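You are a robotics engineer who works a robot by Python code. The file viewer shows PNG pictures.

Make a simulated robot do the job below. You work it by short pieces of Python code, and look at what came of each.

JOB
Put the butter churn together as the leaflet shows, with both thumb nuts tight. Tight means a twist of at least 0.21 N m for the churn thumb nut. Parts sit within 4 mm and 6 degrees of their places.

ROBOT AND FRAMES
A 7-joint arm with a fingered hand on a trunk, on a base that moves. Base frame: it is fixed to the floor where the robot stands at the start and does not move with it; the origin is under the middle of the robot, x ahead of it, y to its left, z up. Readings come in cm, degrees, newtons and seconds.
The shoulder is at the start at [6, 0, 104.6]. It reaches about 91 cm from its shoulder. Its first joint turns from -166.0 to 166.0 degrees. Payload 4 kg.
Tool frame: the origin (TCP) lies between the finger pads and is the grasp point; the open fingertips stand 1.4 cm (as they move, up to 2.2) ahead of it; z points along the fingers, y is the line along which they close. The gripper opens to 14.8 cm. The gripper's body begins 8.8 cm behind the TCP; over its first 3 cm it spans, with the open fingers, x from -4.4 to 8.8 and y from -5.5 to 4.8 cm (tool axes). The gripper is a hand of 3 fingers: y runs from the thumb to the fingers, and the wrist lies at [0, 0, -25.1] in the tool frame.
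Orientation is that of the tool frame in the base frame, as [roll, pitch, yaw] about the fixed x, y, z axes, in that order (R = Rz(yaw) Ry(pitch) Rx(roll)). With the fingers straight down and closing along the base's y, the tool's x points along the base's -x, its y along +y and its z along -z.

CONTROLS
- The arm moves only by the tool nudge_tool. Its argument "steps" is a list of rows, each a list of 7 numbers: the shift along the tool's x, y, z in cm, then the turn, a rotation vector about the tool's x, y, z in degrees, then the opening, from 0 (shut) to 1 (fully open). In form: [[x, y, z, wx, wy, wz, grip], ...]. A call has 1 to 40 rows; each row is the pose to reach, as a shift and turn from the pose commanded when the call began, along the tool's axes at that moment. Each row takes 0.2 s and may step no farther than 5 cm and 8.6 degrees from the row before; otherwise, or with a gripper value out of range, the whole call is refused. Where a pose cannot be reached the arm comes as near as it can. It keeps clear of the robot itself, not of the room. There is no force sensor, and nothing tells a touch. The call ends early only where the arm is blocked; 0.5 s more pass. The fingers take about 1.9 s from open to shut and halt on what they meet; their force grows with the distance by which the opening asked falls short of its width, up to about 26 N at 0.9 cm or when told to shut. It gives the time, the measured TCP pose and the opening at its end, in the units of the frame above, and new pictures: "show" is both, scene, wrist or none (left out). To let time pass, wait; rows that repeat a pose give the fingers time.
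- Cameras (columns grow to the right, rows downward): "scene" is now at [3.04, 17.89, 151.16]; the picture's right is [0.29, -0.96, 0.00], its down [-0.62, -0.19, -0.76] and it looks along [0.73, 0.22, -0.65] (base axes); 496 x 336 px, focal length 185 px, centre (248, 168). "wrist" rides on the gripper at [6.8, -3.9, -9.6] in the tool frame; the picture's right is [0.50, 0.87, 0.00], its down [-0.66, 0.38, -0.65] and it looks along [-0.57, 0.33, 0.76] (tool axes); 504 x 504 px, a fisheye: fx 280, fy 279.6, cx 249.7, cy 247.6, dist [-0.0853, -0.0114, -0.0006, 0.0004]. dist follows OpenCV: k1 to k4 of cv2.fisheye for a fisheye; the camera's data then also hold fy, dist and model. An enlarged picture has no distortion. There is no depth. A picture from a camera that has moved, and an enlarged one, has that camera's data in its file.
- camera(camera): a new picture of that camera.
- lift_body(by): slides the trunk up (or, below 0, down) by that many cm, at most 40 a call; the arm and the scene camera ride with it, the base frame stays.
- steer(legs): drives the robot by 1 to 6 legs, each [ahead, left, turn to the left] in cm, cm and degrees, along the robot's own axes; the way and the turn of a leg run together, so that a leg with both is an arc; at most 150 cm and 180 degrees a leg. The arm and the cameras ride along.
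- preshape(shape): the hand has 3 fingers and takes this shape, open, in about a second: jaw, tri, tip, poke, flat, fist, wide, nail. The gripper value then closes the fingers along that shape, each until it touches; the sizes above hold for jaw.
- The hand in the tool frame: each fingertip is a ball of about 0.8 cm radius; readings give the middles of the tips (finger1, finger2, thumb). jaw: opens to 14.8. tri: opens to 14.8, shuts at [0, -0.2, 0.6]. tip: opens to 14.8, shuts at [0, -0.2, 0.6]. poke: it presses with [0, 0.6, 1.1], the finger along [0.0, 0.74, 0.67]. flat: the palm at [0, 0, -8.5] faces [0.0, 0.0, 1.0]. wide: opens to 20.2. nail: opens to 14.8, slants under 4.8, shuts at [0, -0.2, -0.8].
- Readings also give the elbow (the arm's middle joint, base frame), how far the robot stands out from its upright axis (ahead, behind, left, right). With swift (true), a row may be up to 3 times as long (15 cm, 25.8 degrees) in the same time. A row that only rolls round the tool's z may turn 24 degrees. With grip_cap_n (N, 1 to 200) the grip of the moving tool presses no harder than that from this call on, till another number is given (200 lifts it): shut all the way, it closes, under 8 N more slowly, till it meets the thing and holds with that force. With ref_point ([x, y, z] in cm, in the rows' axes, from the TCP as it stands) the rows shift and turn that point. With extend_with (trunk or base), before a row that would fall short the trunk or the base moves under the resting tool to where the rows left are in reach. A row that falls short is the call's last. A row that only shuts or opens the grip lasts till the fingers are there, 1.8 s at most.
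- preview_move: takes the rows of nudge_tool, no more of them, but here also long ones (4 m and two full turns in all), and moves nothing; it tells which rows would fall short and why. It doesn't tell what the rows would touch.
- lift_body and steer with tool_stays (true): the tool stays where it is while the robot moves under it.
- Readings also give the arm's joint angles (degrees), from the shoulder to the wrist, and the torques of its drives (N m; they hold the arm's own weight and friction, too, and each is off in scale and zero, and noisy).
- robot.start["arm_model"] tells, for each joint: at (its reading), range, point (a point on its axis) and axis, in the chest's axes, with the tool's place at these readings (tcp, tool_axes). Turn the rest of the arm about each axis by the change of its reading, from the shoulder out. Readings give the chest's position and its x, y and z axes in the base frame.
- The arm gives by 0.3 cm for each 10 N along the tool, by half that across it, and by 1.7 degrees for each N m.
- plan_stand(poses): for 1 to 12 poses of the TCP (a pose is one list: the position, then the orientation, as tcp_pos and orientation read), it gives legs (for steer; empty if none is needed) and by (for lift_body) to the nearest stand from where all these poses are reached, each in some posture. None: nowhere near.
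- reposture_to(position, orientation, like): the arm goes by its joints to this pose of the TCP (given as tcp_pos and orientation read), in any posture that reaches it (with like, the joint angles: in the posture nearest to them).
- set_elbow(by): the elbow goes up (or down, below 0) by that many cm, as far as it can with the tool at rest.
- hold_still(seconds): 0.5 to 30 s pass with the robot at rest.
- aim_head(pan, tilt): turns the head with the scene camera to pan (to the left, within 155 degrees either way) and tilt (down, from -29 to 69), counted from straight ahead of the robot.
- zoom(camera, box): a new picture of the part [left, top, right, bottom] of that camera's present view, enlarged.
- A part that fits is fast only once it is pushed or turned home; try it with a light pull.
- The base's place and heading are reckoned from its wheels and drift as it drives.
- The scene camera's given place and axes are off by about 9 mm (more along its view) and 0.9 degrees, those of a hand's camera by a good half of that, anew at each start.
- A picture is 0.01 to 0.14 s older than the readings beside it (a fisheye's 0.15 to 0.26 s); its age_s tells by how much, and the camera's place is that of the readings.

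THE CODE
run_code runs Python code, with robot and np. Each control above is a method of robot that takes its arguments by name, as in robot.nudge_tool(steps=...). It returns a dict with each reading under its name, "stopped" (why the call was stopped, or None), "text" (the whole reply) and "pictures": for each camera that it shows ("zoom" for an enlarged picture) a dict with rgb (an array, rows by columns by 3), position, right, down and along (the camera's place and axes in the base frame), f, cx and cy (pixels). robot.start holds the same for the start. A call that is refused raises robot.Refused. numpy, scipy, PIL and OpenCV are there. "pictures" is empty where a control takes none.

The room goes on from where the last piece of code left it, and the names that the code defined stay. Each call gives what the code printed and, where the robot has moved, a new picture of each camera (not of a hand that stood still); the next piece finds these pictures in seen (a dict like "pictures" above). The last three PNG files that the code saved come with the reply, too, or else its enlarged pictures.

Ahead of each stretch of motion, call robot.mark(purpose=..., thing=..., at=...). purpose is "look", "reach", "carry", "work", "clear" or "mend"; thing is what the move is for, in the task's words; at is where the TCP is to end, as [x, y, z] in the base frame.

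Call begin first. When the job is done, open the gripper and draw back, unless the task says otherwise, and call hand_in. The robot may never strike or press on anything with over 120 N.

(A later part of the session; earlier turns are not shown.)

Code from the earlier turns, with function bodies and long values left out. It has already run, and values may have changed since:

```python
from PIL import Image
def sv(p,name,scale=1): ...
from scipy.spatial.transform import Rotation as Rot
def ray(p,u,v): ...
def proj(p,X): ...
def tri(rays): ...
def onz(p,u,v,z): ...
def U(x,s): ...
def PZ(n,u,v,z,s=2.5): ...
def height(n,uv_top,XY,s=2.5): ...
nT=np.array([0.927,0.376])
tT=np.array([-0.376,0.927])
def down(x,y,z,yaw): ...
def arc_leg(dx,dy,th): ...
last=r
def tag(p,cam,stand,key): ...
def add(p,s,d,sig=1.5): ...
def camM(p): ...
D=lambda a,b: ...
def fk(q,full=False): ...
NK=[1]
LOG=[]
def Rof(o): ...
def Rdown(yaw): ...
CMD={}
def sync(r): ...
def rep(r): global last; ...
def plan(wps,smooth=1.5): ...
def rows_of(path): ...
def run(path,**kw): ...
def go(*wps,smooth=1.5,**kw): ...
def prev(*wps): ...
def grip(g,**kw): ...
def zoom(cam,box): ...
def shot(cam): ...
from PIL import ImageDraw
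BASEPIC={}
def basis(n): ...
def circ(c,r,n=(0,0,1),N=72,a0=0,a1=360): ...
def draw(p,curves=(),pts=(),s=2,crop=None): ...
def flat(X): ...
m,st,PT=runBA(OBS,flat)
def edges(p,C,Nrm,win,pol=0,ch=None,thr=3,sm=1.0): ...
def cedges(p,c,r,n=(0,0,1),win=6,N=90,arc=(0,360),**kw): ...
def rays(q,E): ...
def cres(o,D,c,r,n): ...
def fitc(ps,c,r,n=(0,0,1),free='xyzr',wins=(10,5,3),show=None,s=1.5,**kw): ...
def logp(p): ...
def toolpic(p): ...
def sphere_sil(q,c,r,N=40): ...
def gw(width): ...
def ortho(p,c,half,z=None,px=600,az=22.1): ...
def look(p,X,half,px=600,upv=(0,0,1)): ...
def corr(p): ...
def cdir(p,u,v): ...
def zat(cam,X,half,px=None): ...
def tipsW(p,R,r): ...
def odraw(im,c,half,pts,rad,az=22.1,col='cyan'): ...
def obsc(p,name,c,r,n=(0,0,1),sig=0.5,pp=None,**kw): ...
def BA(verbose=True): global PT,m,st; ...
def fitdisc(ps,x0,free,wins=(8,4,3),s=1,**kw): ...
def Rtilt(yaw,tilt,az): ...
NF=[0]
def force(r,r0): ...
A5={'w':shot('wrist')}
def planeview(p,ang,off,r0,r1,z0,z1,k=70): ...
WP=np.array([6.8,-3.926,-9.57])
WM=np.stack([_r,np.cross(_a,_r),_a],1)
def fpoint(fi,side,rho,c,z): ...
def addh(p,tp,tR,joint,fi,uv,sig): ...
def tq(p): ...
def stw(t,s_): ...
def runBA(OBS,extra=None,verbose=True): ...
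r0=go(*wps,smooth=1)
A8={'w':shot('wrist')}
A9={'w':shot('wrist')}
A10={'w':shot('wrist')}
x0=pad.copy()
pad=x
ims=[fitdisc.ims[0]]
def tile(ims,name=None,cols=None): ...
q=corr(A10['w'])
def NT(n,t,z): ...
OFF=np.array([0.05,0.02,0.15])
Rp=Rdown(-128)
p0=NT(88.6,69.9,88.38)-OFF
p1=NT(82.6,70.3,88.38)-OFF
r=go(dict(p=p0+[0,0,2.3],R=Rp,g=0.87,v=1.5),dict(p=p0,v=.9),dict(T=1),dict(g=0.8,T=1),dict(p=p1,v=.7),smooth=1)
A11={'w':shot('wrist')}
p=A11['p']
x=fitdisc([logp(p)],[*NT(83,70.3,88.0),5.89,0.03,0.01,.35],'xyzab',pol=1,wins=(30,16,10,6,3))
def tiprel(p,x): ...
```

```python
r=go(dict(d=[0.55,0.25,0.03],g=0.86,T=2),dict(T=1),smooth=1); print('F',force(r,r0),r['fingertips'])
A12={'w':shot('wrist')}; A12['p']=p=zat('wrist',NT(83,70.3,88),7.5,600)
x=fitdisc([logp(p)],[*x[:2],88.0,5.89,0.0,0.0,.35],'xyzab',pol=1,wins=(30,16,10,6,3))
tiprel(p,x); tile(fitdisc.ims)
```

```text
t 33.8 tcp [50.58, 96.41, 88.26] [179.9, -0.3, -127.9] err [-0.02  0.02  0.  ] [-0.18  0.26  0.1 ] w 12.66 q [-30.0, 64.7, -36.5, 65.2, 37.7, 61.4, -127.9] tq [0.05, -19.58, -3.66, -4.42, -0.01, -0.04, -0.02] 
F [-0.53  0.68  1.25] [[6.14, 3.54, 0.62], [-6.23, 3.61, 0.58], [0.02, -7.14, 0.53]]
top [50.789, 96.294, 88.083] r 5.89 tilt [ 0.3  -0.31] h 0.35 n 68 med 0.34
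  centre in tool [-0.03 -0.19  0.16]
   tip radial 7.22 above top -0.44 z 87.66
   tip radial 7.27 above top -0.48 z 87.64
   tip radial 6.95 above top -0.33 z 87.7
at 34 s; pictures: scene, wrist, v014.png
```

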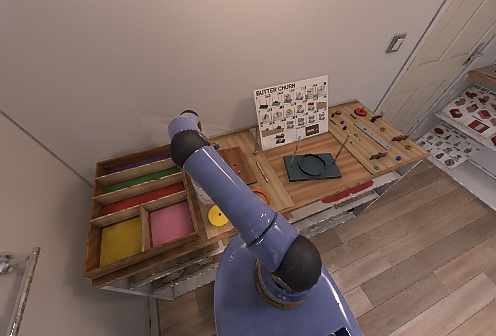

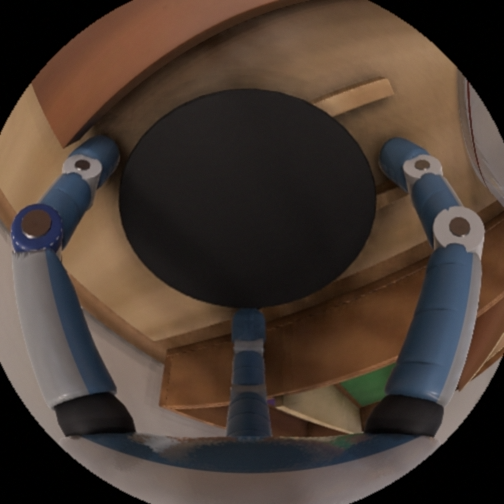

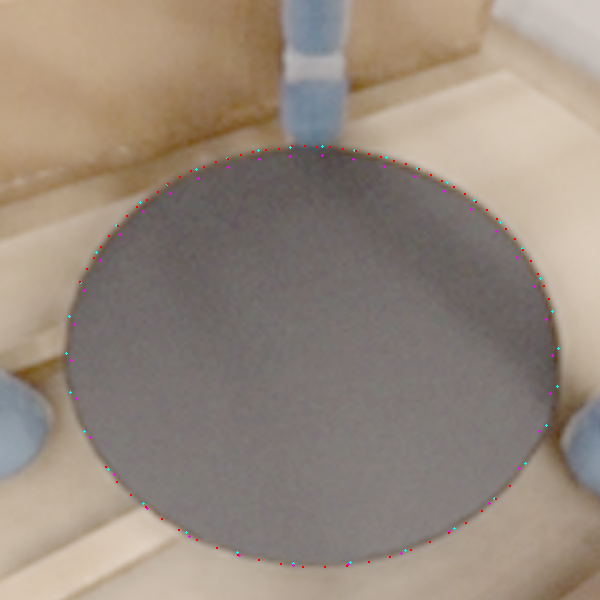

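```python
robot.mark(purpose='reach',thing='black pad',at=[50.75,96.3,88.4])
d=CMD['R'].apply([-0.03,-0.15,-0.08])
r=go(dict(d=d,g=0.8,T=1),dict(g=0.68,T=2),dict(T=2),smooth=.5,grip_cap_n=8); print('F',force(r,r0),r['fingertips'])
robot.mark(purpose='carry',thing='black pad',at=[50.7,96.3,91.5])
r=go(dict(d=[0,0,1.0],v=.5),dict(d=[0,0,2],v=1.2),smooth=1); print('F',force(r,r0),r['fingertips'])
p=zat('wrist',np.array(r['tcp_pos']),7.5,600); tile([p])
```

```text
t 35.6 tcp [50.9, 96.35, 88.4] [179.9, -0.2, -127.9] err [0.16 0.03 0.06] [-0.1  0.2  0.1] w 11.18 q [-29.7, 64.8, -36.4, 64.8, 37.7, 61.6, -127.9] tq [0.03, -19.38, -3.85, -4.76, -0.02, 0.0, 0.0] 
F [-0.5   0.72  0.86] [[5.72, 3.18, 0.61], [-5.44, 3.14, 0.62], [0.05, -6.52, 0.62]]
t 37.1 tcp [50.72, 96.25, 91.45] [-180.0, -0.2, -127.9] err [-0.02 -0.07  0.11] [-0.16  0.12  0.1 ] w 9.25 q [-29.9, 61.8, -36.9, 64.9, 36.0, 64.1, -127.2] tq [0.15, -18.44, -3.59, -5.01, -0.01, 0.06, 0.03] 
F [-0.39  0.56  1.66] [[4.64, 2.62, 0.59], [-4.47, 2.6, 0.68], [-0.04, -5.41, 0.66]]
at 37 s; pictures: scene, wrist, v015.png
```

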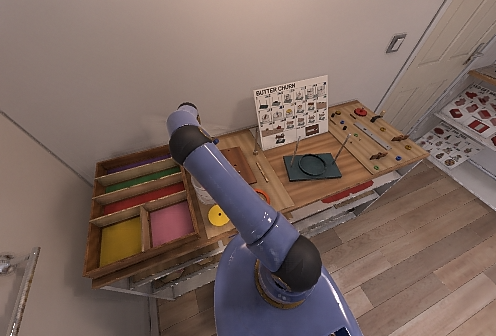

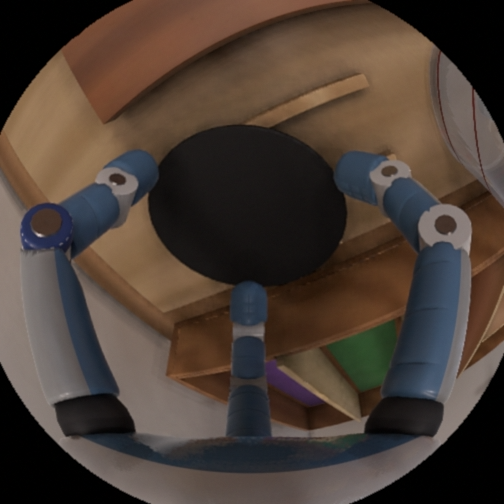

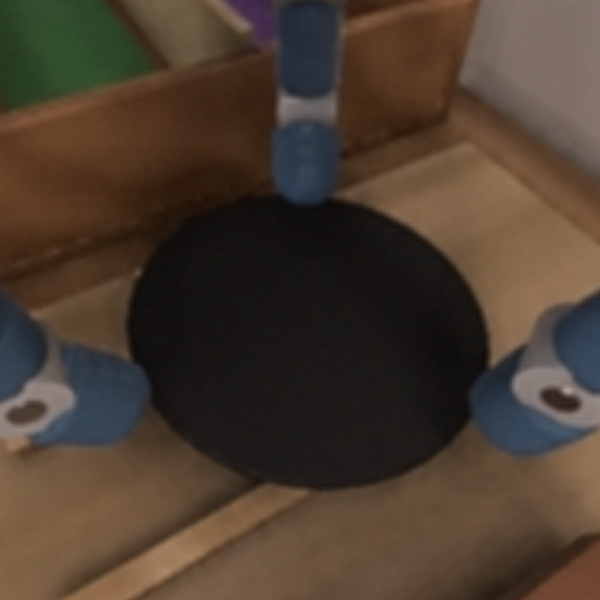

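```python
A13={'w':shot('wrist')}; A13['p']=p=zat('wrist',NT(83,70.3,88),7.5,600)
pad=fitdisc([logp(p)],[*x[:2],88.0,5.89,0.0,0.0,.35],'xyzab',pol=1,wins=(30,16,10,6,3)); print(pad[:2]@nT,pad[:2]@tT)
ims=[]
for p in [A12['w'],A5['w'],A9['w'],A13['w']]:
  for fi,ang,off in [(2,270,.85),(0,30,-.85)]:
    im=planeview(p,ang,off,4,9,-7,2,45); t=p['rd']['fingertips'][fi]; d=ImageDraw.Draw(im); u=(np.hypot(t[0],t[1])-4)*45;v=(t[2]+7)*45; d.ellipse([u-2,v-2,u+2,v+2],outline='red'); ims.append(im)
tile(ims)
R=Rof(last['orientation']); tp=np.array(last['tcp_pos'])
tile([zat('wrist',tp+R.apply(np.array(t)*[1.1,1.1,0]+[0,0,-.6]),2.4,600) for t in last['fingertips']])
```

```text
top [50.592, 96.192, 87.304] r 5.89 tilt [ -42.73 -104.45] h 0.35 n 21 med 0.26
83.06743460395232 70.14759021484444
at 37 s; pictures: v016.png, v017.png
```

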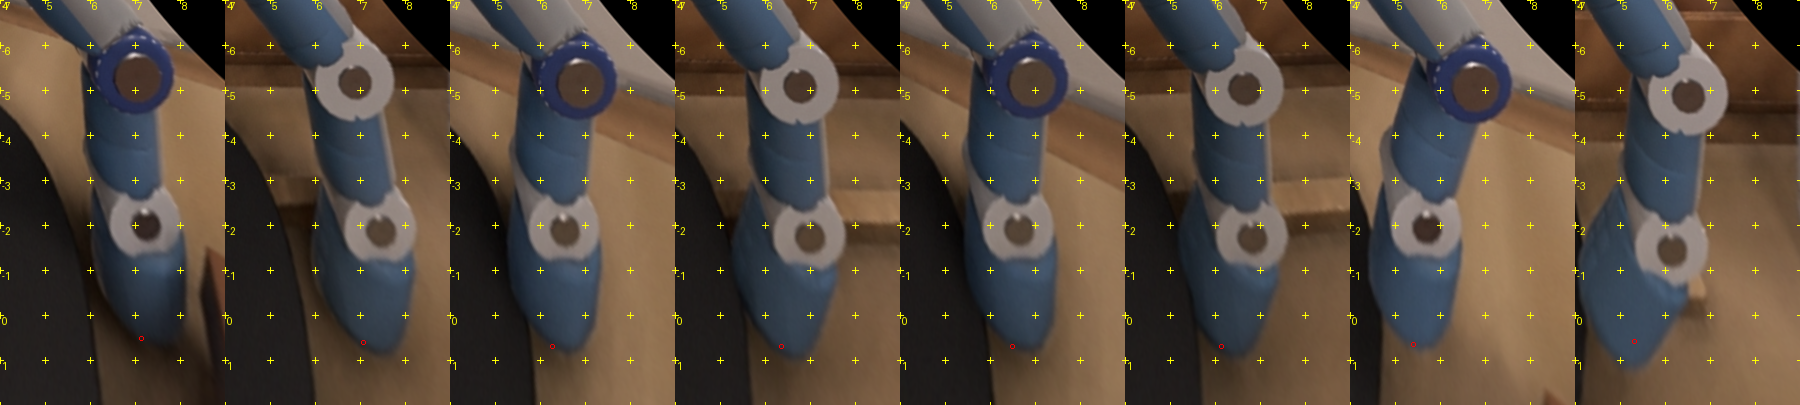

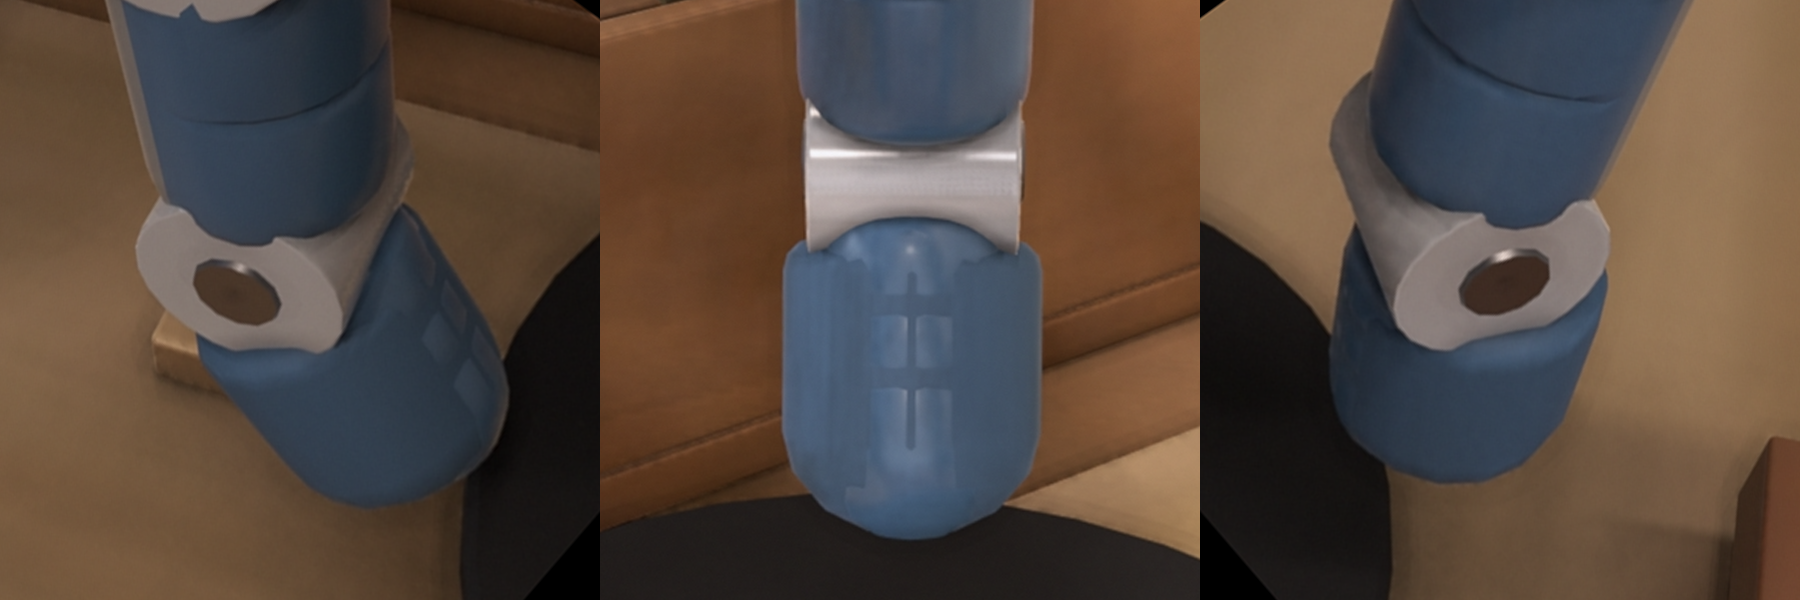

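```python
p=A13['p']
pad=fitdisc([logp(p)],[*NT(84.2,70.8,88.1),5.89,0.14,0.06,.35],'xy',pol=1,wins=(30,16,10))
pad=fitdisc([logp(p)],pad,'xyzab',pol=1,wins=(16,10,6,3)); print(pad[:2]@nT,pad[:2]@tT)
tile(fitdisc.ims+[zat('scene',pad[:3],10,600)])
for L in LOG[-6:]: print(L['clock'],L['tcp_pos'],L['joint torques'],L['width'],L['fingertips'])
print(last['text'])
```

```text
top [51.462, 98.4, 88.1] r 5.89 tilt [8.02 3.44] h 0.35 n 85 med 1.12
top [51.43, 98.406, 88.086] r 5.89 tilt [6.99 2.93] h 0.35 n 69 med 0.24
84.67663689400665 71.88477287424777
26.9 [54.73, 99.02, 88.31] [1.45, -19.51, -3.1, -3.86, -0.5, 0.2, -0.02] 11.62 [[5.31, 3.08, 0.71], [-5.55, 3.27, 0.7], [-0.06, -6.5, 0.7]]
28.4 [54.25, 98.18, 91.24] [0.4, -20.07, -2.9, -5.03, -0.08, 0.09, 0.04] 9.76 [[5.02, 2.9, 0.59], [-4.84, 2.78, 0.64], [0.02, -5.76, 0.61]]
32.5 [50.06, 96.09, 88.35] [-0.8, -16.54, -2.29, -2.71, -0.01, 0.88, 0.03] 11.36 [[5.52, 3.12, 0.59], [-5.87, 3.3, 0.62], [0.03, -6.72, 0.52]]
33.8 [50.58, 96.41, 88.26] [0.05, -19.58, -3.66, -4.42, -0.01, -0.04, -0.02] 12.66 [[6.14, 3.54, 0.62], [-6.23, 3.61, 0.58], [0.02, -7.14, 0.53]]
35.6 [50.9, 96.35, 88.4] [0.03, -19.38, -3.85, -4.76, -0.02, 0.0, 0.0] 11.18 [[5.72, 3.18, 0.61], [-5.44, 3.14, 0.62], [0.05, -6.52, 0.62]]
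37.1 [50.72, 96.25, 91.45] [0.15, -18.44, -3.59, -5.01, -0.01, 0.06, 0.03] 9.25 [[4.64, 2.62, 0.59], [-4.47, 2.6, 0.68], [-0.04, -5.41, 0.66]]
clock: 37.1
tcp_pos: [50.72, 96.25, 91.45]
orientation: [-180.0, -0.2, -127.9]
width: 9.25
shape: jaw
fingertips: [[4.64, 2.62, 0.59], [-4.47, 2.6, 0.68], [-0.04, -5.41, 0.66]]
joint angles: [-29.9, 61.8, -36.9, 64.9, 36.0, 64.1, -127.2]
joint torques: [0.15, -18.44, -3.59, -5.01, -0.01, 0.06, 0.03]
elbow: [21.98, 86.57, 128.14]
joints allow a turn about the tool's z of: [310.0, -80.0]
trunk travel left (down, up): [-58.1, 0.9]
robot x, y, heading: [-4.63, 61.08, 22.2]
stands out: [69.3, 35.0, 31.3, 31.0]
chest position: [-4.38, 61.23, 114.56]
chest axes: [[0.9268, 0.3755, -0.0001], [-0.3755, 0.9268, -0.0001], [0.0, 0.0001, 1.0]]
head pan, tilt: [-22.0, 52.1]
at 37 s; pictures: v018.png
```

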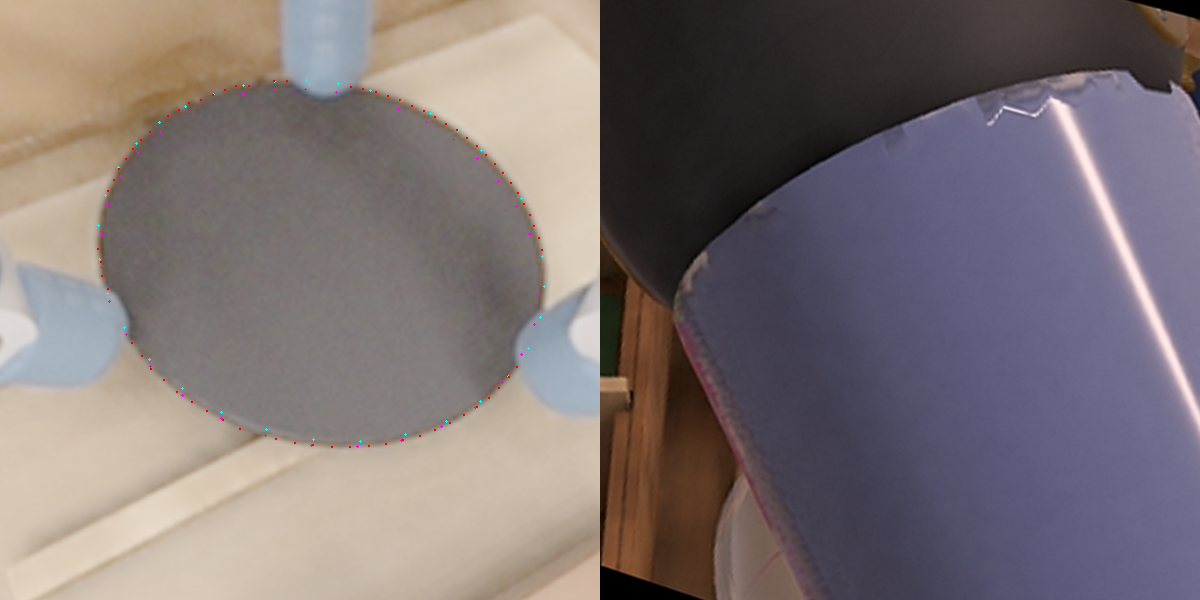

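```python
robot.mark(purpose='mend',thing='black pad',at=[50.7,96.3,91.5])
r=robot.preshape(shape='nail'); CMD['g']=1.0; rep(r); print(r['fingertips'])
B0=shot('wrist')
r=grip(0.86)
B1=shot('wrist')
ims=[]
for p in [B0,B1,A12['w']]:
  for fi,ang,off in [(2,270,.85),(0,30,-.85)]:
    im=planeview(p,ang,off,4,10,-7,2,45); t=p['rd']['fingertips'][fi]; d=ImageDraw.Draw(im); u=(np.hypot(t[0],t[1])-4)*45;v=(t[2]+7)*45; d.ellipse([u-2,v-2,u+2,v+2],outline='red'); ims.append(im)
tile(ims)
```

```text
t 38.1 tcp [50.71, 96.26, 91.42] [-180.0, -0.2, -127.9] err [-0.03 -0.06  0.08] [-0.16  0.12  0.1 ] w 14.43 q [-29.9, 61.8, -36.9, 64.9, 36.0, 64.2, -127.2] tq [0.02, -18.96, -3.54, -4.73, -0.02, 0.01, 0.0] 
[[7.02, 4.13, 0.66], [-7.01, 3.96, 0.63], [0.02, -8.0, 0.66]]
t 39.6 tcp [50.71, 96.27, 91.42] [-180.0, -0.2, -127.9] err [-0.03 -0.05  0.08] [-0.16  0.12  0.1 ] w 12.51 q [-29.9, 61.8, -36.9, 64.9, 36.0, 64.2, -127.2] tq [-0.01, -18.84, -3.64, -4.77, -0.03, 0.0, 0.0] 
tips [[6.12, 3.49, 0.53], [-5.97, 3.51, 0.61], [-0.02, -7.05, 0.67]]
at 40 s; pictures: scene, wrist, v019.png
```

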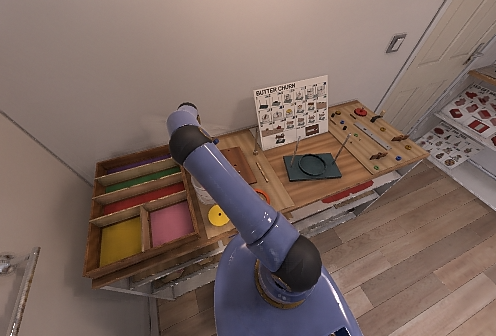

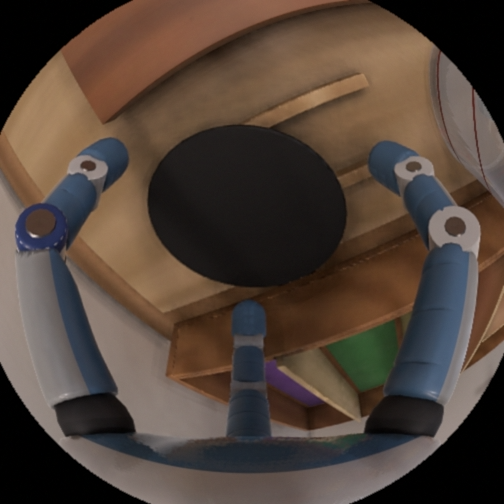

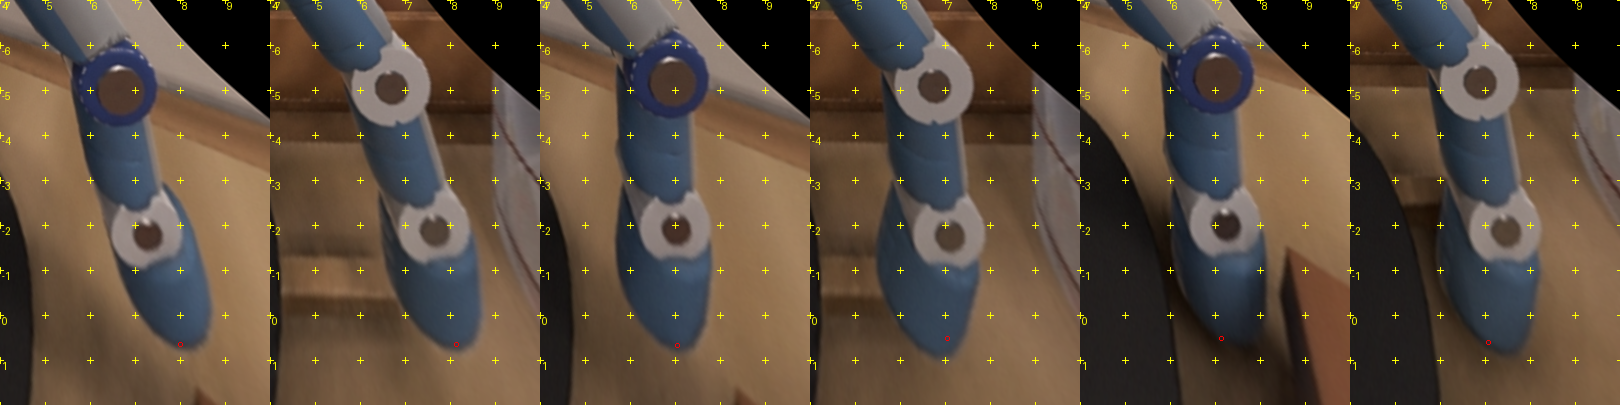

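```python
q=corr(B1)
for uv in [(180,323),(300,283),(380,243)]: print('wall foot t',onz(q,*uv,86.35)[:2]@tT)
for uv in [(168,373),(280,345)]: print('wall top t',onz(q,*uv,91.8)[:2]@tT)
OFF=np.array([0.02,0.0,0.10])
Rp=Rtilt(-130,4.5,22)
robot.mark(purpose='mend',thing='black pad',at=NT(82.4,70.2,88.4).round(1).tolist())
p0=NT(84.7,71.6,88.72)-OFF; p1=NT(81.9,70.0,88.72)-OFF
r=go(dict(p=p0+[0,0,2.0],R=Rp,g=0.9,v=1.2),dict(p=p0,v=.9),dict(T=1),dict(g=0.82,T=1),dict(p=p1,v=.7),dict(T=1),dict(p=NT(82.5,70.2,88.72)-OFF,g=0.87,T=2),dict(T=1),smooth=1); print('F',force(r,r0),r['fingertips'])
A14={'w':shot('wrist')}; A14['p']=p=zat('wrist',NT(82.5,70.3,88),7.5,600)
x=fitdisc([logp(p)],[*NT(82.6,70.3,88.08),5.89,0.0,0.0,.35],'xy',pol=1,wins=(30,16,10))
x=fitdisc([logp(p)],x,'xyzab',pol=1,wins=(16,10,6,3)); print(x[:2]@nT,x[:2]@tT)
tiprel(p,x); tile(fitdisc.ims)
```

```text
wall foot t 80.14873035175336
wall foot t 80.28384612275033
wall foot t 79.52018890665042
wall top t 80.3394521611123
wall top t 79.66200583907715
t 43.3 tcp [50.17, 96.01, 88.65] [178.0, -3.9, -129.7] err [ 0.14 -0.02  0.03] [-0.02 -0.14  0.23] w 12.81 q [-28.7, 66.5, -37.4, 60.5, 37.6, 68.4, -125.2] tq [-0.14, -19.83, -3.59, -4.28, -0.02, 0.0, -0.02] 
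F [-0.21  0.7   1.04] [[6.32, 3.72, 0.52], [-6.34, 3.61, 0.64], [0.01, -7.21, 0.64]]
top [50.603, 96.246, 88.08] r 5.89 tilt [0. 0.] h 0.35 n 87 med 0.66
top [50.625, 96.237, 88.113] r 5.89 tilt [ 0.32 -0.03] h 0.35 n 68 med 0.29
83.11484578731279 70.176781875318
  centre in tool [-0.57 -0.2   0.54]
   tip radial 7.9 above top 0.58 z 88.73
   tip radial 6.91 above top -0.36 z 87.75
   tip radial 7.03 above top -0.28 z 87.8
at 43 s; pictures: scene, wrist, v020.png
```

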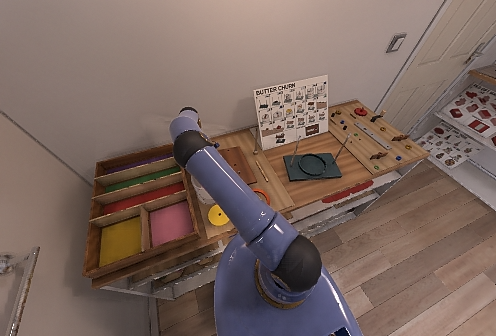

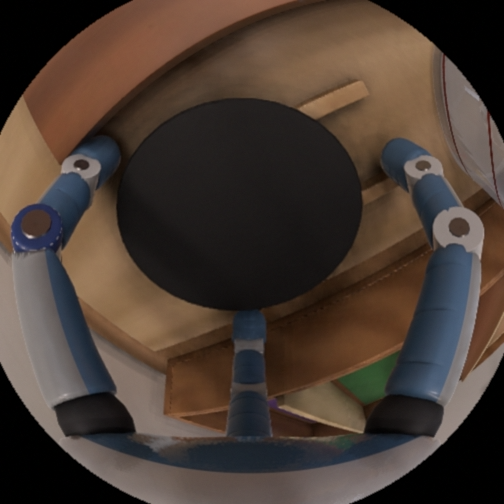

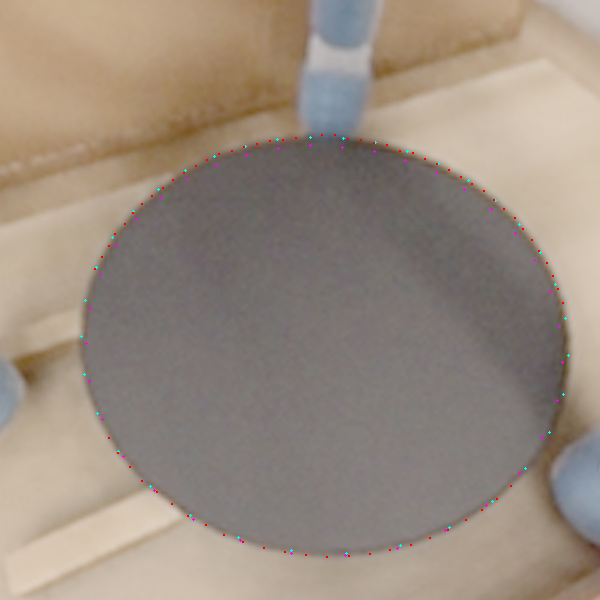

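```python
robot.mark(purpose='reach',thing='black pad',at=[50.62,96.24,88.33])
r=go(dict(p=np.array([50.62,96.24,88.34])-OFF,R=Rdown(-127),g=0.85,T=2),dict(T=1),smooth=1); print('F',force(r,r0),r['fingertips']); r1=r
r=grip(0.0,grip_cap_n=4); print('F',force(r,r1))
def padstate(x0):
    p=zat('wrist',x0[:3],7.5,600); x=fitdisc([logp(p)],x0,'xyzab',pol=1,wins=(12,8,5,3)); tiprel(p,x); return x
x=padstate(x)
R=Rof(last['orientation']); tp=np.array(last['tcp_pos'])
tile([zat('wrist',tp+R.apply(np.array(t)*[1.0,1.0,0]+[0,0,-.3]),2.2,550) for t in last['fingertips']])
```

```text
t 44.5 tcp [50.72, 96.12, 88.38] [179.9, 0.1, -127.2] err [ 0.12 -0.12  0.14] [ 0.14  0.02 -0.2 ] w 12.75 q [-29.9, 64.4, -36.8, 65.6, 38.0, 61.3, -129.3] tq [-0.31, -18.58, -3.83, -4.82, -0.06, 0.01, 0.04] 
F [-0.54  0.73  1.62] [[6.22, 3.58, 0.67], [-6.12, 3.52, 0.62], [0.04, -7.09, 0.59]]
t 45.8 tcp [50.71, 96.12, 88.38] [179.9, 0.0, -127.2] err [ 0.11 -0.12  0.14] [ 0.06  0.08 -0.2 ] w 11.42 q [-30.0, 64.4, -36.8, 65.6, 38.0, 61.3, -129.3] tq [0.22, -19.1, -3.93, -4.44, -0.1, -0.04, 0.0] 
tips [[5.7, 3.19, 0.65], [-5.55, 3.15, 0.63], [-0.04, -6.59, 0.6]]
F [-0.17  0.34 -0.13]
top [50.791, 96.254, 88.246] r 5.89 tilt [ 0.84 -0.23] h 0.35 n 68 med 0.28
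  centre in tool [0.01 0.02 0.2 ]
   tip radial 6.51 above top -0.52 z 87.8
   tip radial 6.38 above top -0.44 z 87.82
   tip radial 6.61 above top -0.32 z 87.84
at 46 s; pictures: scene, wrist, v021.png
```

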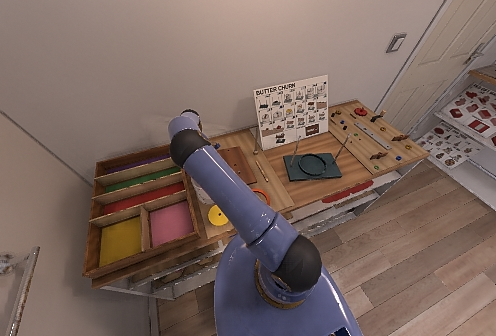

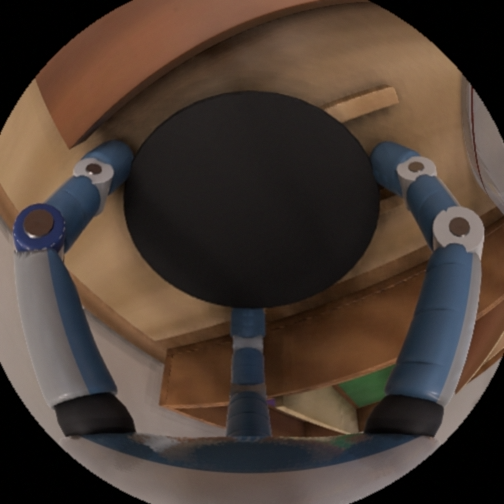

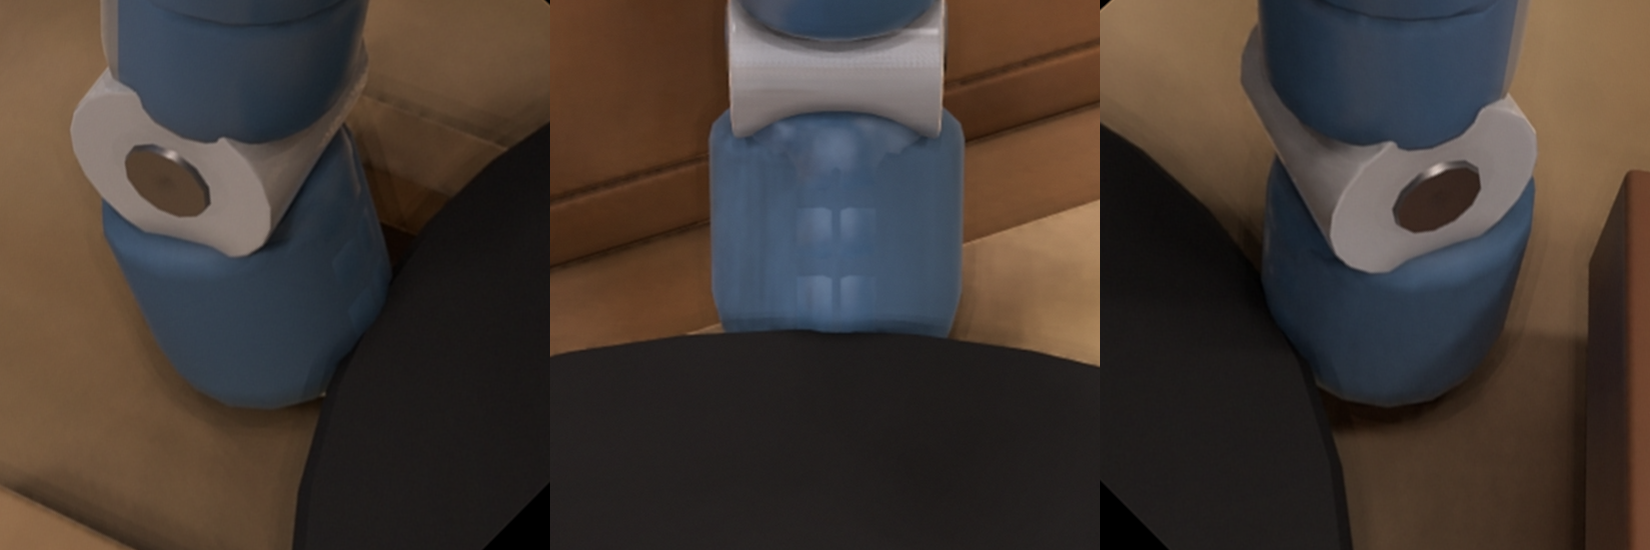

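```python
robot.mark(purpose='carry',thing='black pad',at=[50.7,96.2,89.2])
r=go(dict(d=[0,0,0.8],v=.8),smooth=1); print('F',force(r,r1),r['fingertips'])
x0=x.copy(); x0[2]+=.6; x=padstate(x0)
R=Rof(last['orientation']); tp=np.array(last['tcp_pos'])
tile([zat('wrist',tp+R.apply(np.array(t)*[1.0,1.0,0]+[0,0,-.3]),2.2,450) for t in last['fingertips']])
```

```text
t 46.6 tcp [50.61, 96.27, 89.06] [179.9, 0.0, -127.2] err [0.01 0.03 0.02] [ 0.06  0.08 -0.2 ] w 11.33 q [-30.1, 63.7, -36.9, 65.7, 37.7, 61.9, -129.1] tq [0.35, -19.29, -3.8, -4.6, -0.05, 0.05, -0.01] 
F [ 0.17  0.23 -0.61] [[5.7, 3.19, 0.65], [-5.55, 3.15, 0.63], [-0.04, -6.59, 0.6]]
top [50.804, 96.255, 88.744] r 5.89 tilt [ 1.02 -0.27] h 0.35 n 69 med 0.34
  centre in tool [ 0.04 -0.04  0.23]
   tip radial 6.52 above top -0.51 z 88.33
   tip radial 6.43 above top -0.41 z 88.35
   tip radial 6.55 above top -0.27 z 88.37
at 47 s; pictures: scene, wrist, v022.png
```

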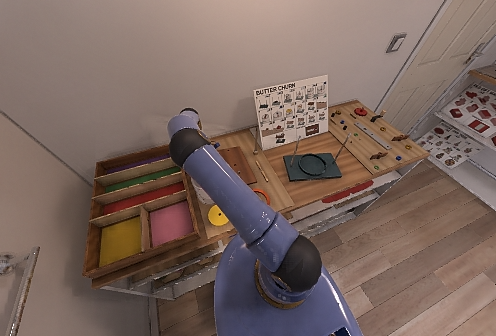

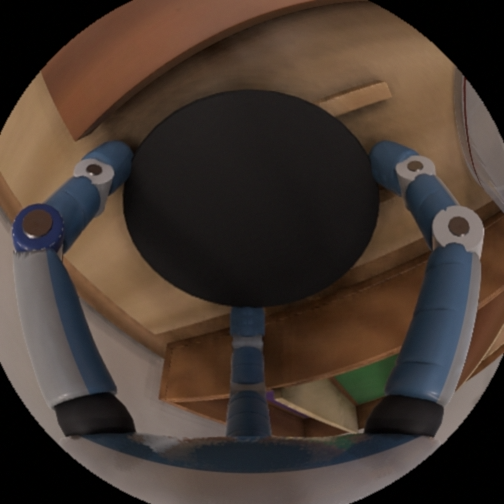

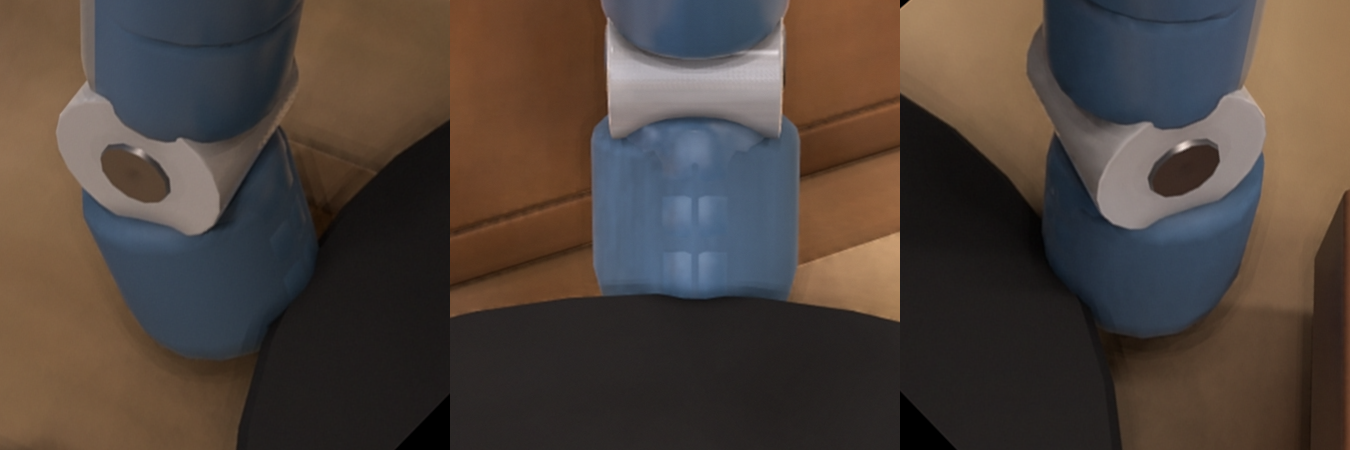

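```python
def toolpose(p):
    R=Rot.from_matrix(camM(p)@WM.T); return p['position']-R.apply(WP),R
def padstate(xt=[0.03,-0.03,0.23]):
    L=last; X=np.array(L['tcp_pos'])+Rof(L['orientation']).apply(xt); p=zat('wrist',X,7.5,600); tp,R=toolpose(p)
    x=fitdisc([logp(p)],[*(tp+R.apply(xt)),5.89,0,0,.35],'xyzab',pol=1,wins=(12,8,5,3)); print('in tool',R.inv().apply(x[:3]-tp)); return x
robot.mark(purpose='carry',thing='black pad',at=[50.5,95.5,93])
r=go(dict(d=[-0.1,-0.6,3.8],v=1.5),smooth=1); print(r['fingertips'])
x=padstate()
prev(dict(p=[46,86,110],R=Rdown(-132)),dict(p=[46,72,113]),dict(p=[49.4,42.6,113],R=Rdown(-144)),dict(p=[49.4,42.6,91]))
tile(fitdisc.ims)
```

```text
t 47.9 tcp [50.63, 95.67, 92.98] [179.9, 0.1, -127.2] err [0.13 0.03 0.14] [ 0.14  0.02 -0.2 ] w 11.33 q [-30.4, 59.2, -37.6, 67.1, 35.5, 64.6, -128.8] tq [0.12, -18.32, -3.76, -5.17, -0.05, 0.07, 0.02] 
[[5.7, 3.19, 0.65], [-5.55, 3.15, 0.63], [-0.04, -6.59, 0.6]]
top [50.597, 95.522, 92.703] r 5.89 tilt [ 0.87 -0.26] h 0.35 n 72 med 0.35
in tool [ 0.04 -0.03  0.24]
every row is in reach
fingertips at the last pose, as now bent (base frame): [[42.9, 41.8, 90.5], [52.1, 48.4, 90.5], [53.2, 37.3, 90.5]]
at 48 s; pictures: scene, wrist, v023.png
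```

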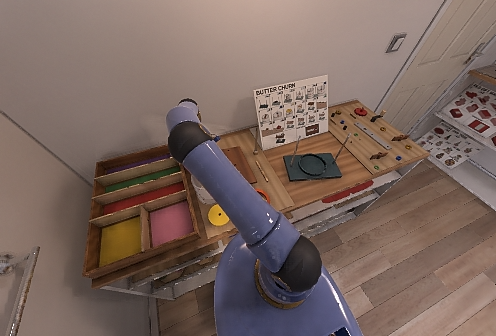

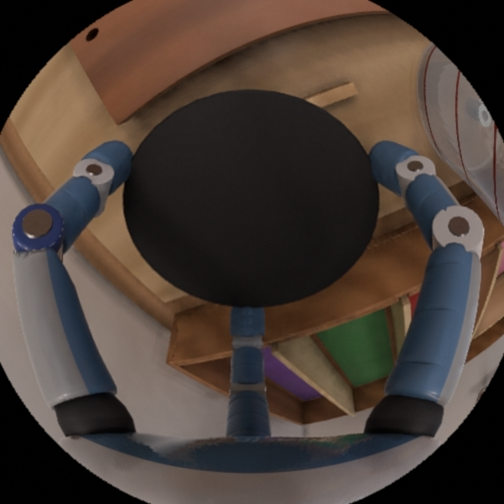

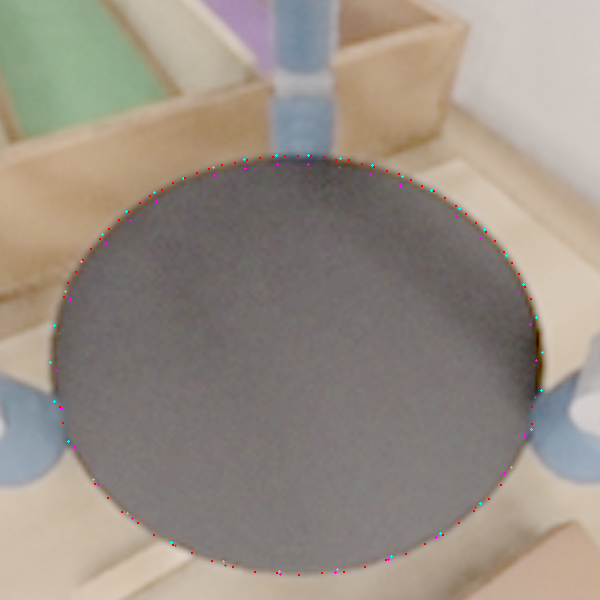

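```python
C=PT['ring'].copy(); print(C,(PT['pLtop']+PT['pRtop'])/2)
robot.mark(purpose='carry',thing='black pad',at=[C[0],C[1],97])
r=go(dict(p=[50,93,103],v=3.5),dict(p=[46.5,80,111.5],R=Rdown(-134)),dict(p=[48,56,113.5],R=Rdown(-142)),dict(p=[C[0],C[1],112.5],R=Rdown(-144)),dict(p=[C[0],C[1],97],v=3),smooth=2.5); print(r['fingertips'],r['elbow'])
x=padstate()
B2={'w':BASEPIC['w'+str(NK[0])]}
B2['s']=zat('scene',[C[0],C[1],97],17,900)
tile([B2['s']])
```

```text
[49.43 42.57 89.6 ] [ 49.45  42.55 108.03]
t 53.4 tcp [49.51, 42.58, 97.18] [179.8, 0.0, -143.9] err [0.08 0.01 0.18] [0.16 0.12 0.1 ] w 11.4 q [28.6, 42.3, -25.3, 86.0, 20.3, 56.4, -163.5] tq [0.0, -16.3, -2.38, -5.13, 0.04, -0.08, -0.05] 
[[5.65, 3.13, 0.6], [-5.55, 3.15, 0.63], [-0.04, -6.59, 0.6]] [25.8, 58.75, 137.12]
top [49.579, 42.41, 96.879] r 5.89 tilt [ 0.93 -0.46] h 0.35 n 57 med 0.34
in tool [ 0.07 -0.07  0.25]
at 53 s; pictures: scene, wrist, v024.png
```

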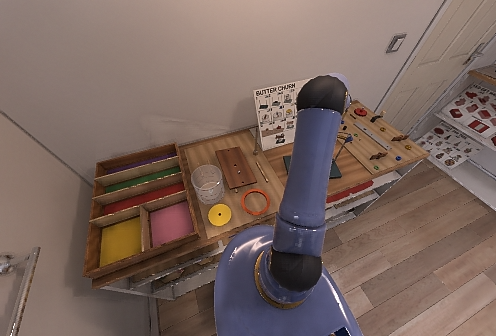

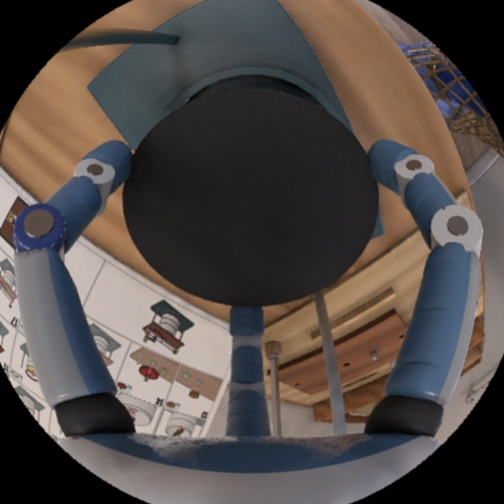

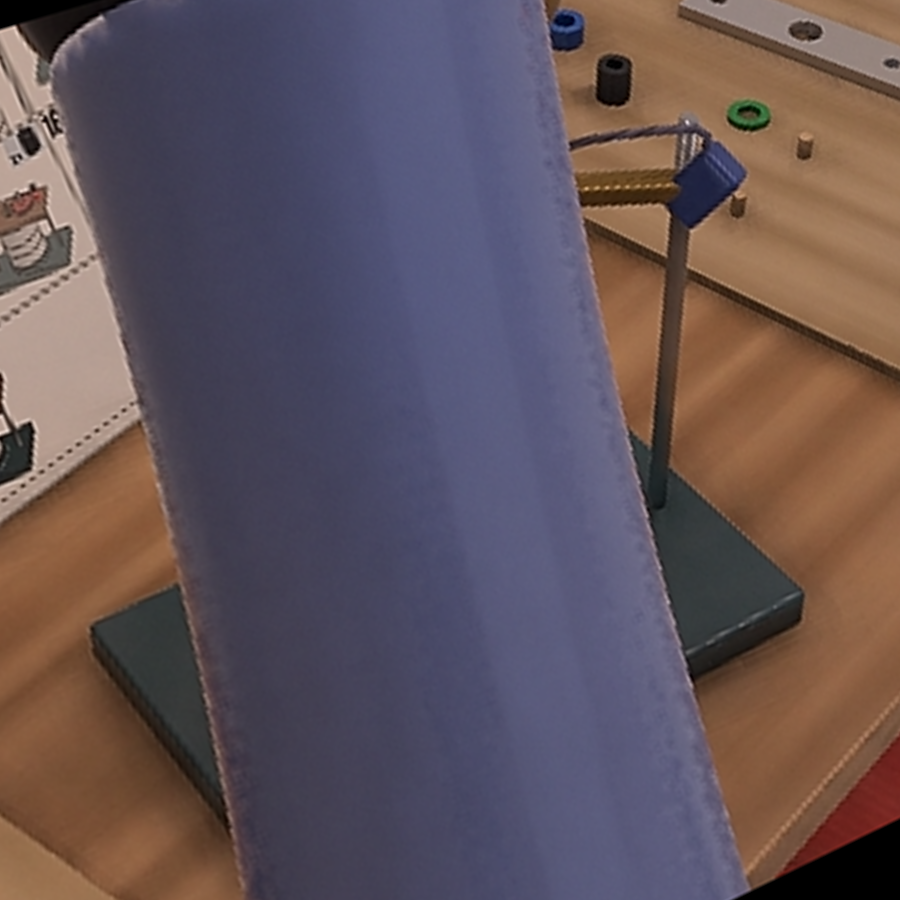

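```python
def ledges(p,A,B,win=6,N=30,**kw):
    q=corr(p); X=np.array(A)+np.linspace(0,1,N)[:,None]*(np.array(B)-np.array(A)); C_=proj(q,X); T_=proj(q,X+1e-3*(np.array(B)-np.array(A)))-C_; T_/=np.linalg.norm(T_,axis=1)[:,None]
    E,ok=edges(p,C_,np.c_[-T_[:,1],T_[:,0]],win,**kw); return E[ok]
def postaz(p,xy,z0,z1,r=.4,wins=(12,5),**kw):
    """bearing of a vertical rod's axis from the camera; returns (cam xy, bearing, half angle)"""
    q=corr(p); o=q['position']; d=np.array(xy[:2])-o[:2]; L=np.linalg.norm(d); az=np.arctan2(d[1],d[0]); a=[az+np.arcsin(r/L),az-np.arcsin(r/L)]; pts=[]
    for win in wins:
        pts=[]
        for k in(0,1):
            P=o[:2]+np.sqrt(L*L-r*r)*np.array([np.cos(a[k]),np.sin(a[k])]); E=ledges(p,[*P,z0],[*P,z1],win,**kw); Dd=rays(q,E)
            an=(np.arctan2(Dd[:,1],Dd[:,0])-az+np.pi)%(2*np.pi)-np.pi+az; a[k]=np.median(an); pts+=list(E)
    am=(a[0]+a[1])/2; print('  lateral off',round(L*(am-az),3),'radius',round(L*np.sin((a[0]-a[1])/2),3),'dist',round(L,1),'n',len(pts))
    postaz.im=draw(p,[],pts,1); return o[:2],am
def bearing_res(b,xy): o,a=b; return np.cross([np.cos(a),np.sin(a)],np.array(xy[:2])-o)
B2['r']=zat('wrist',C+5*np.array([np.cos(np.radians(-114)),np.sin(np.radians(-114)),0]),4.5,700)
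rg=fitc([B2['r']],C,6.075,free='xy',wins=(16,8,4),pol=1,thr=1,arc=(-150,-78),s=1); ims=fitc.ims
rg2=fitc([B2['r']],rg[:3],6.6,free='r',wins=(16,8,4),thr=.5,arc=(-150,-78),s=1)
pl=np.r_[PT['pLtop'][:2],98]; pr=np.r_[PT['pRtop'][:2],92]
bl=postaz(zat('wrist',pl,4,500),pl,95,101); ims.append(postaz.im)
br=postaz(zat('wrist',pr,2.5,500),pr,89.5,96); ims.append(postaz.im)
tile(ims); print(toolpose(B2['w'])[0])
```

```text
c [49.426, 42.574, 89.605] r 6.075 tilt [0. 0.] n 90 med px 0.44
c [49.426, 42.574, 89.605] r 6.605 tilt [0. 0.] n 90 med px 0.67
  lateral off 0.012 radius 0.396 dist 17.3 n 59
  lateral off -0.032 radius 0.395 dist 5.3 n 60
[49.6  42.5  97.13]
at 53 s; pictures: v025.png
```

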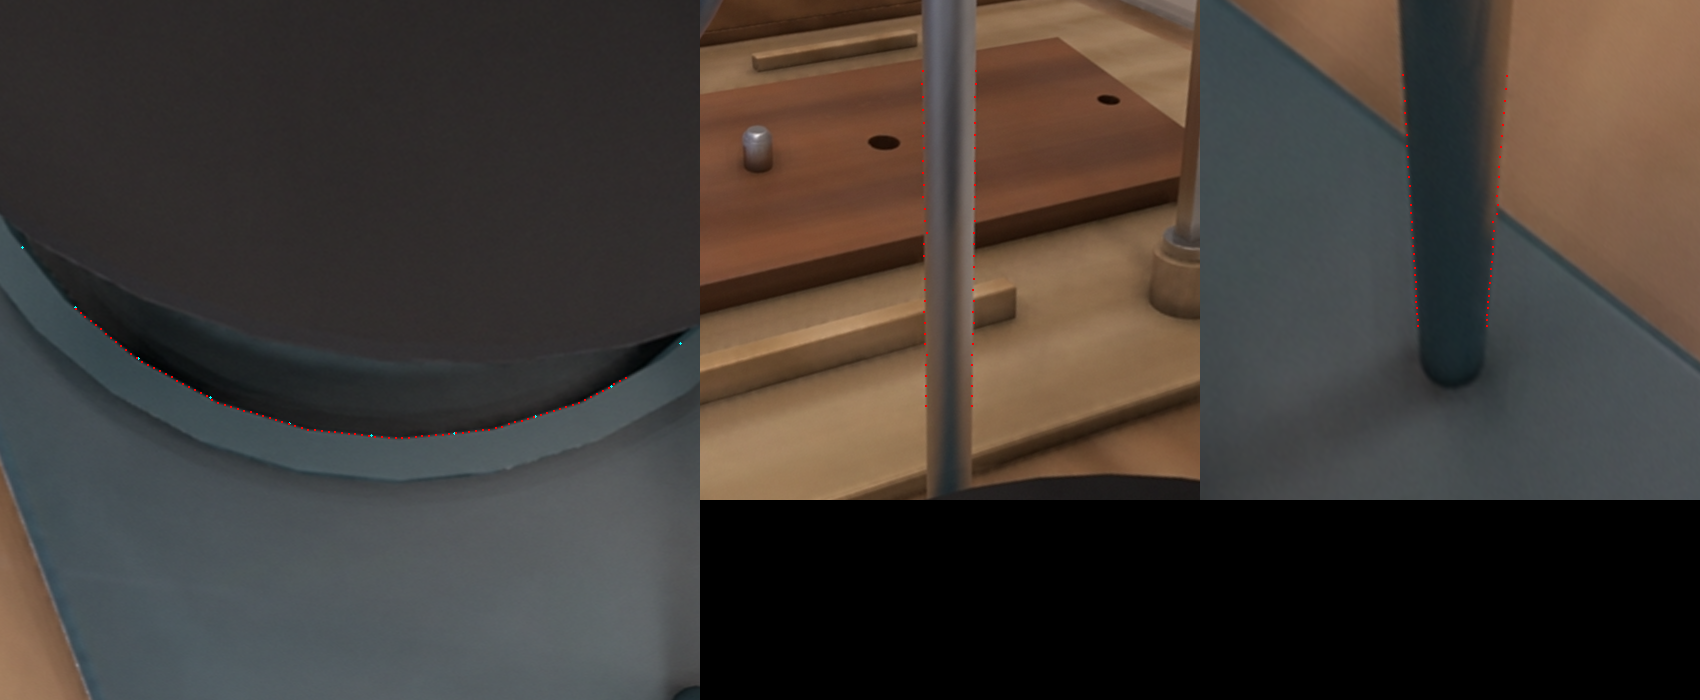

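```python
robot.mark(purpose='carry',thing='black pad',at=[49.45,42.65,91.15])
r0=last
r=go(dict(d=[-0.15,0.16,-3.5],v=2),dict(d=[0,0,-2.45],v=1.0),smooth=1); print('F',force(r,r0))
x=padstate()
ims=fitdisc.ims
pl=np.r_[PT['pLtop'][:2],98]; pr=np.r_[PT['pRtop'][:2],92]
bl=postaz(zat('wrist',pl,4,400),pl,94,100); ims.append(postaz.im)
br=postaz(zat('wrist',pr,2.5,400),pr,89.5,94); ims.append(postaz.im)
p=zat('wrist',C+5*np.array([np.cos(np.radians(-114)),np.sin(np.radians(-114)),0]),4,500)
rg=fitc([p],C,6.605,free='xy',wins=(16,8,4),pol=-1,thr=.5,arc=(-150,-78),s=1); ims+=fitc.ims
tile(ims)
```

```text
t 54.9 tcp [49.3, 42.76, 91.17] [179.8, 0.0, -143.9] err [0.02 0.03 0.12] [0.16 0.12 0.1 ] w 11.38 q [34.2, 46.1, -16.3, 88.3, 15.9, 48.1, -160.5] tq [0.24, -17.46, -1.45, -4.81, 0.06, -0.11, -0.04] 
F [-0.2  -0.65 -0.54]
top [49.33, 42.612, 90.881] r 5.89 tilt [ 0.55 -1.52] h 0.35 n 65 med 0.3
in tool [ 0.21 -0.13  0.22]
  lateral off -0.013 radius 0.403 dist 17.0 n 50
  lateral off 0.006 radius 0.397 dist 5.7 n 60
c [49.438, 42.613, 89.605] r 6.605 tilt [0. 0.] n 90 med px 0.69
at 55 s; pictures: scene, wrist, v026.png
```

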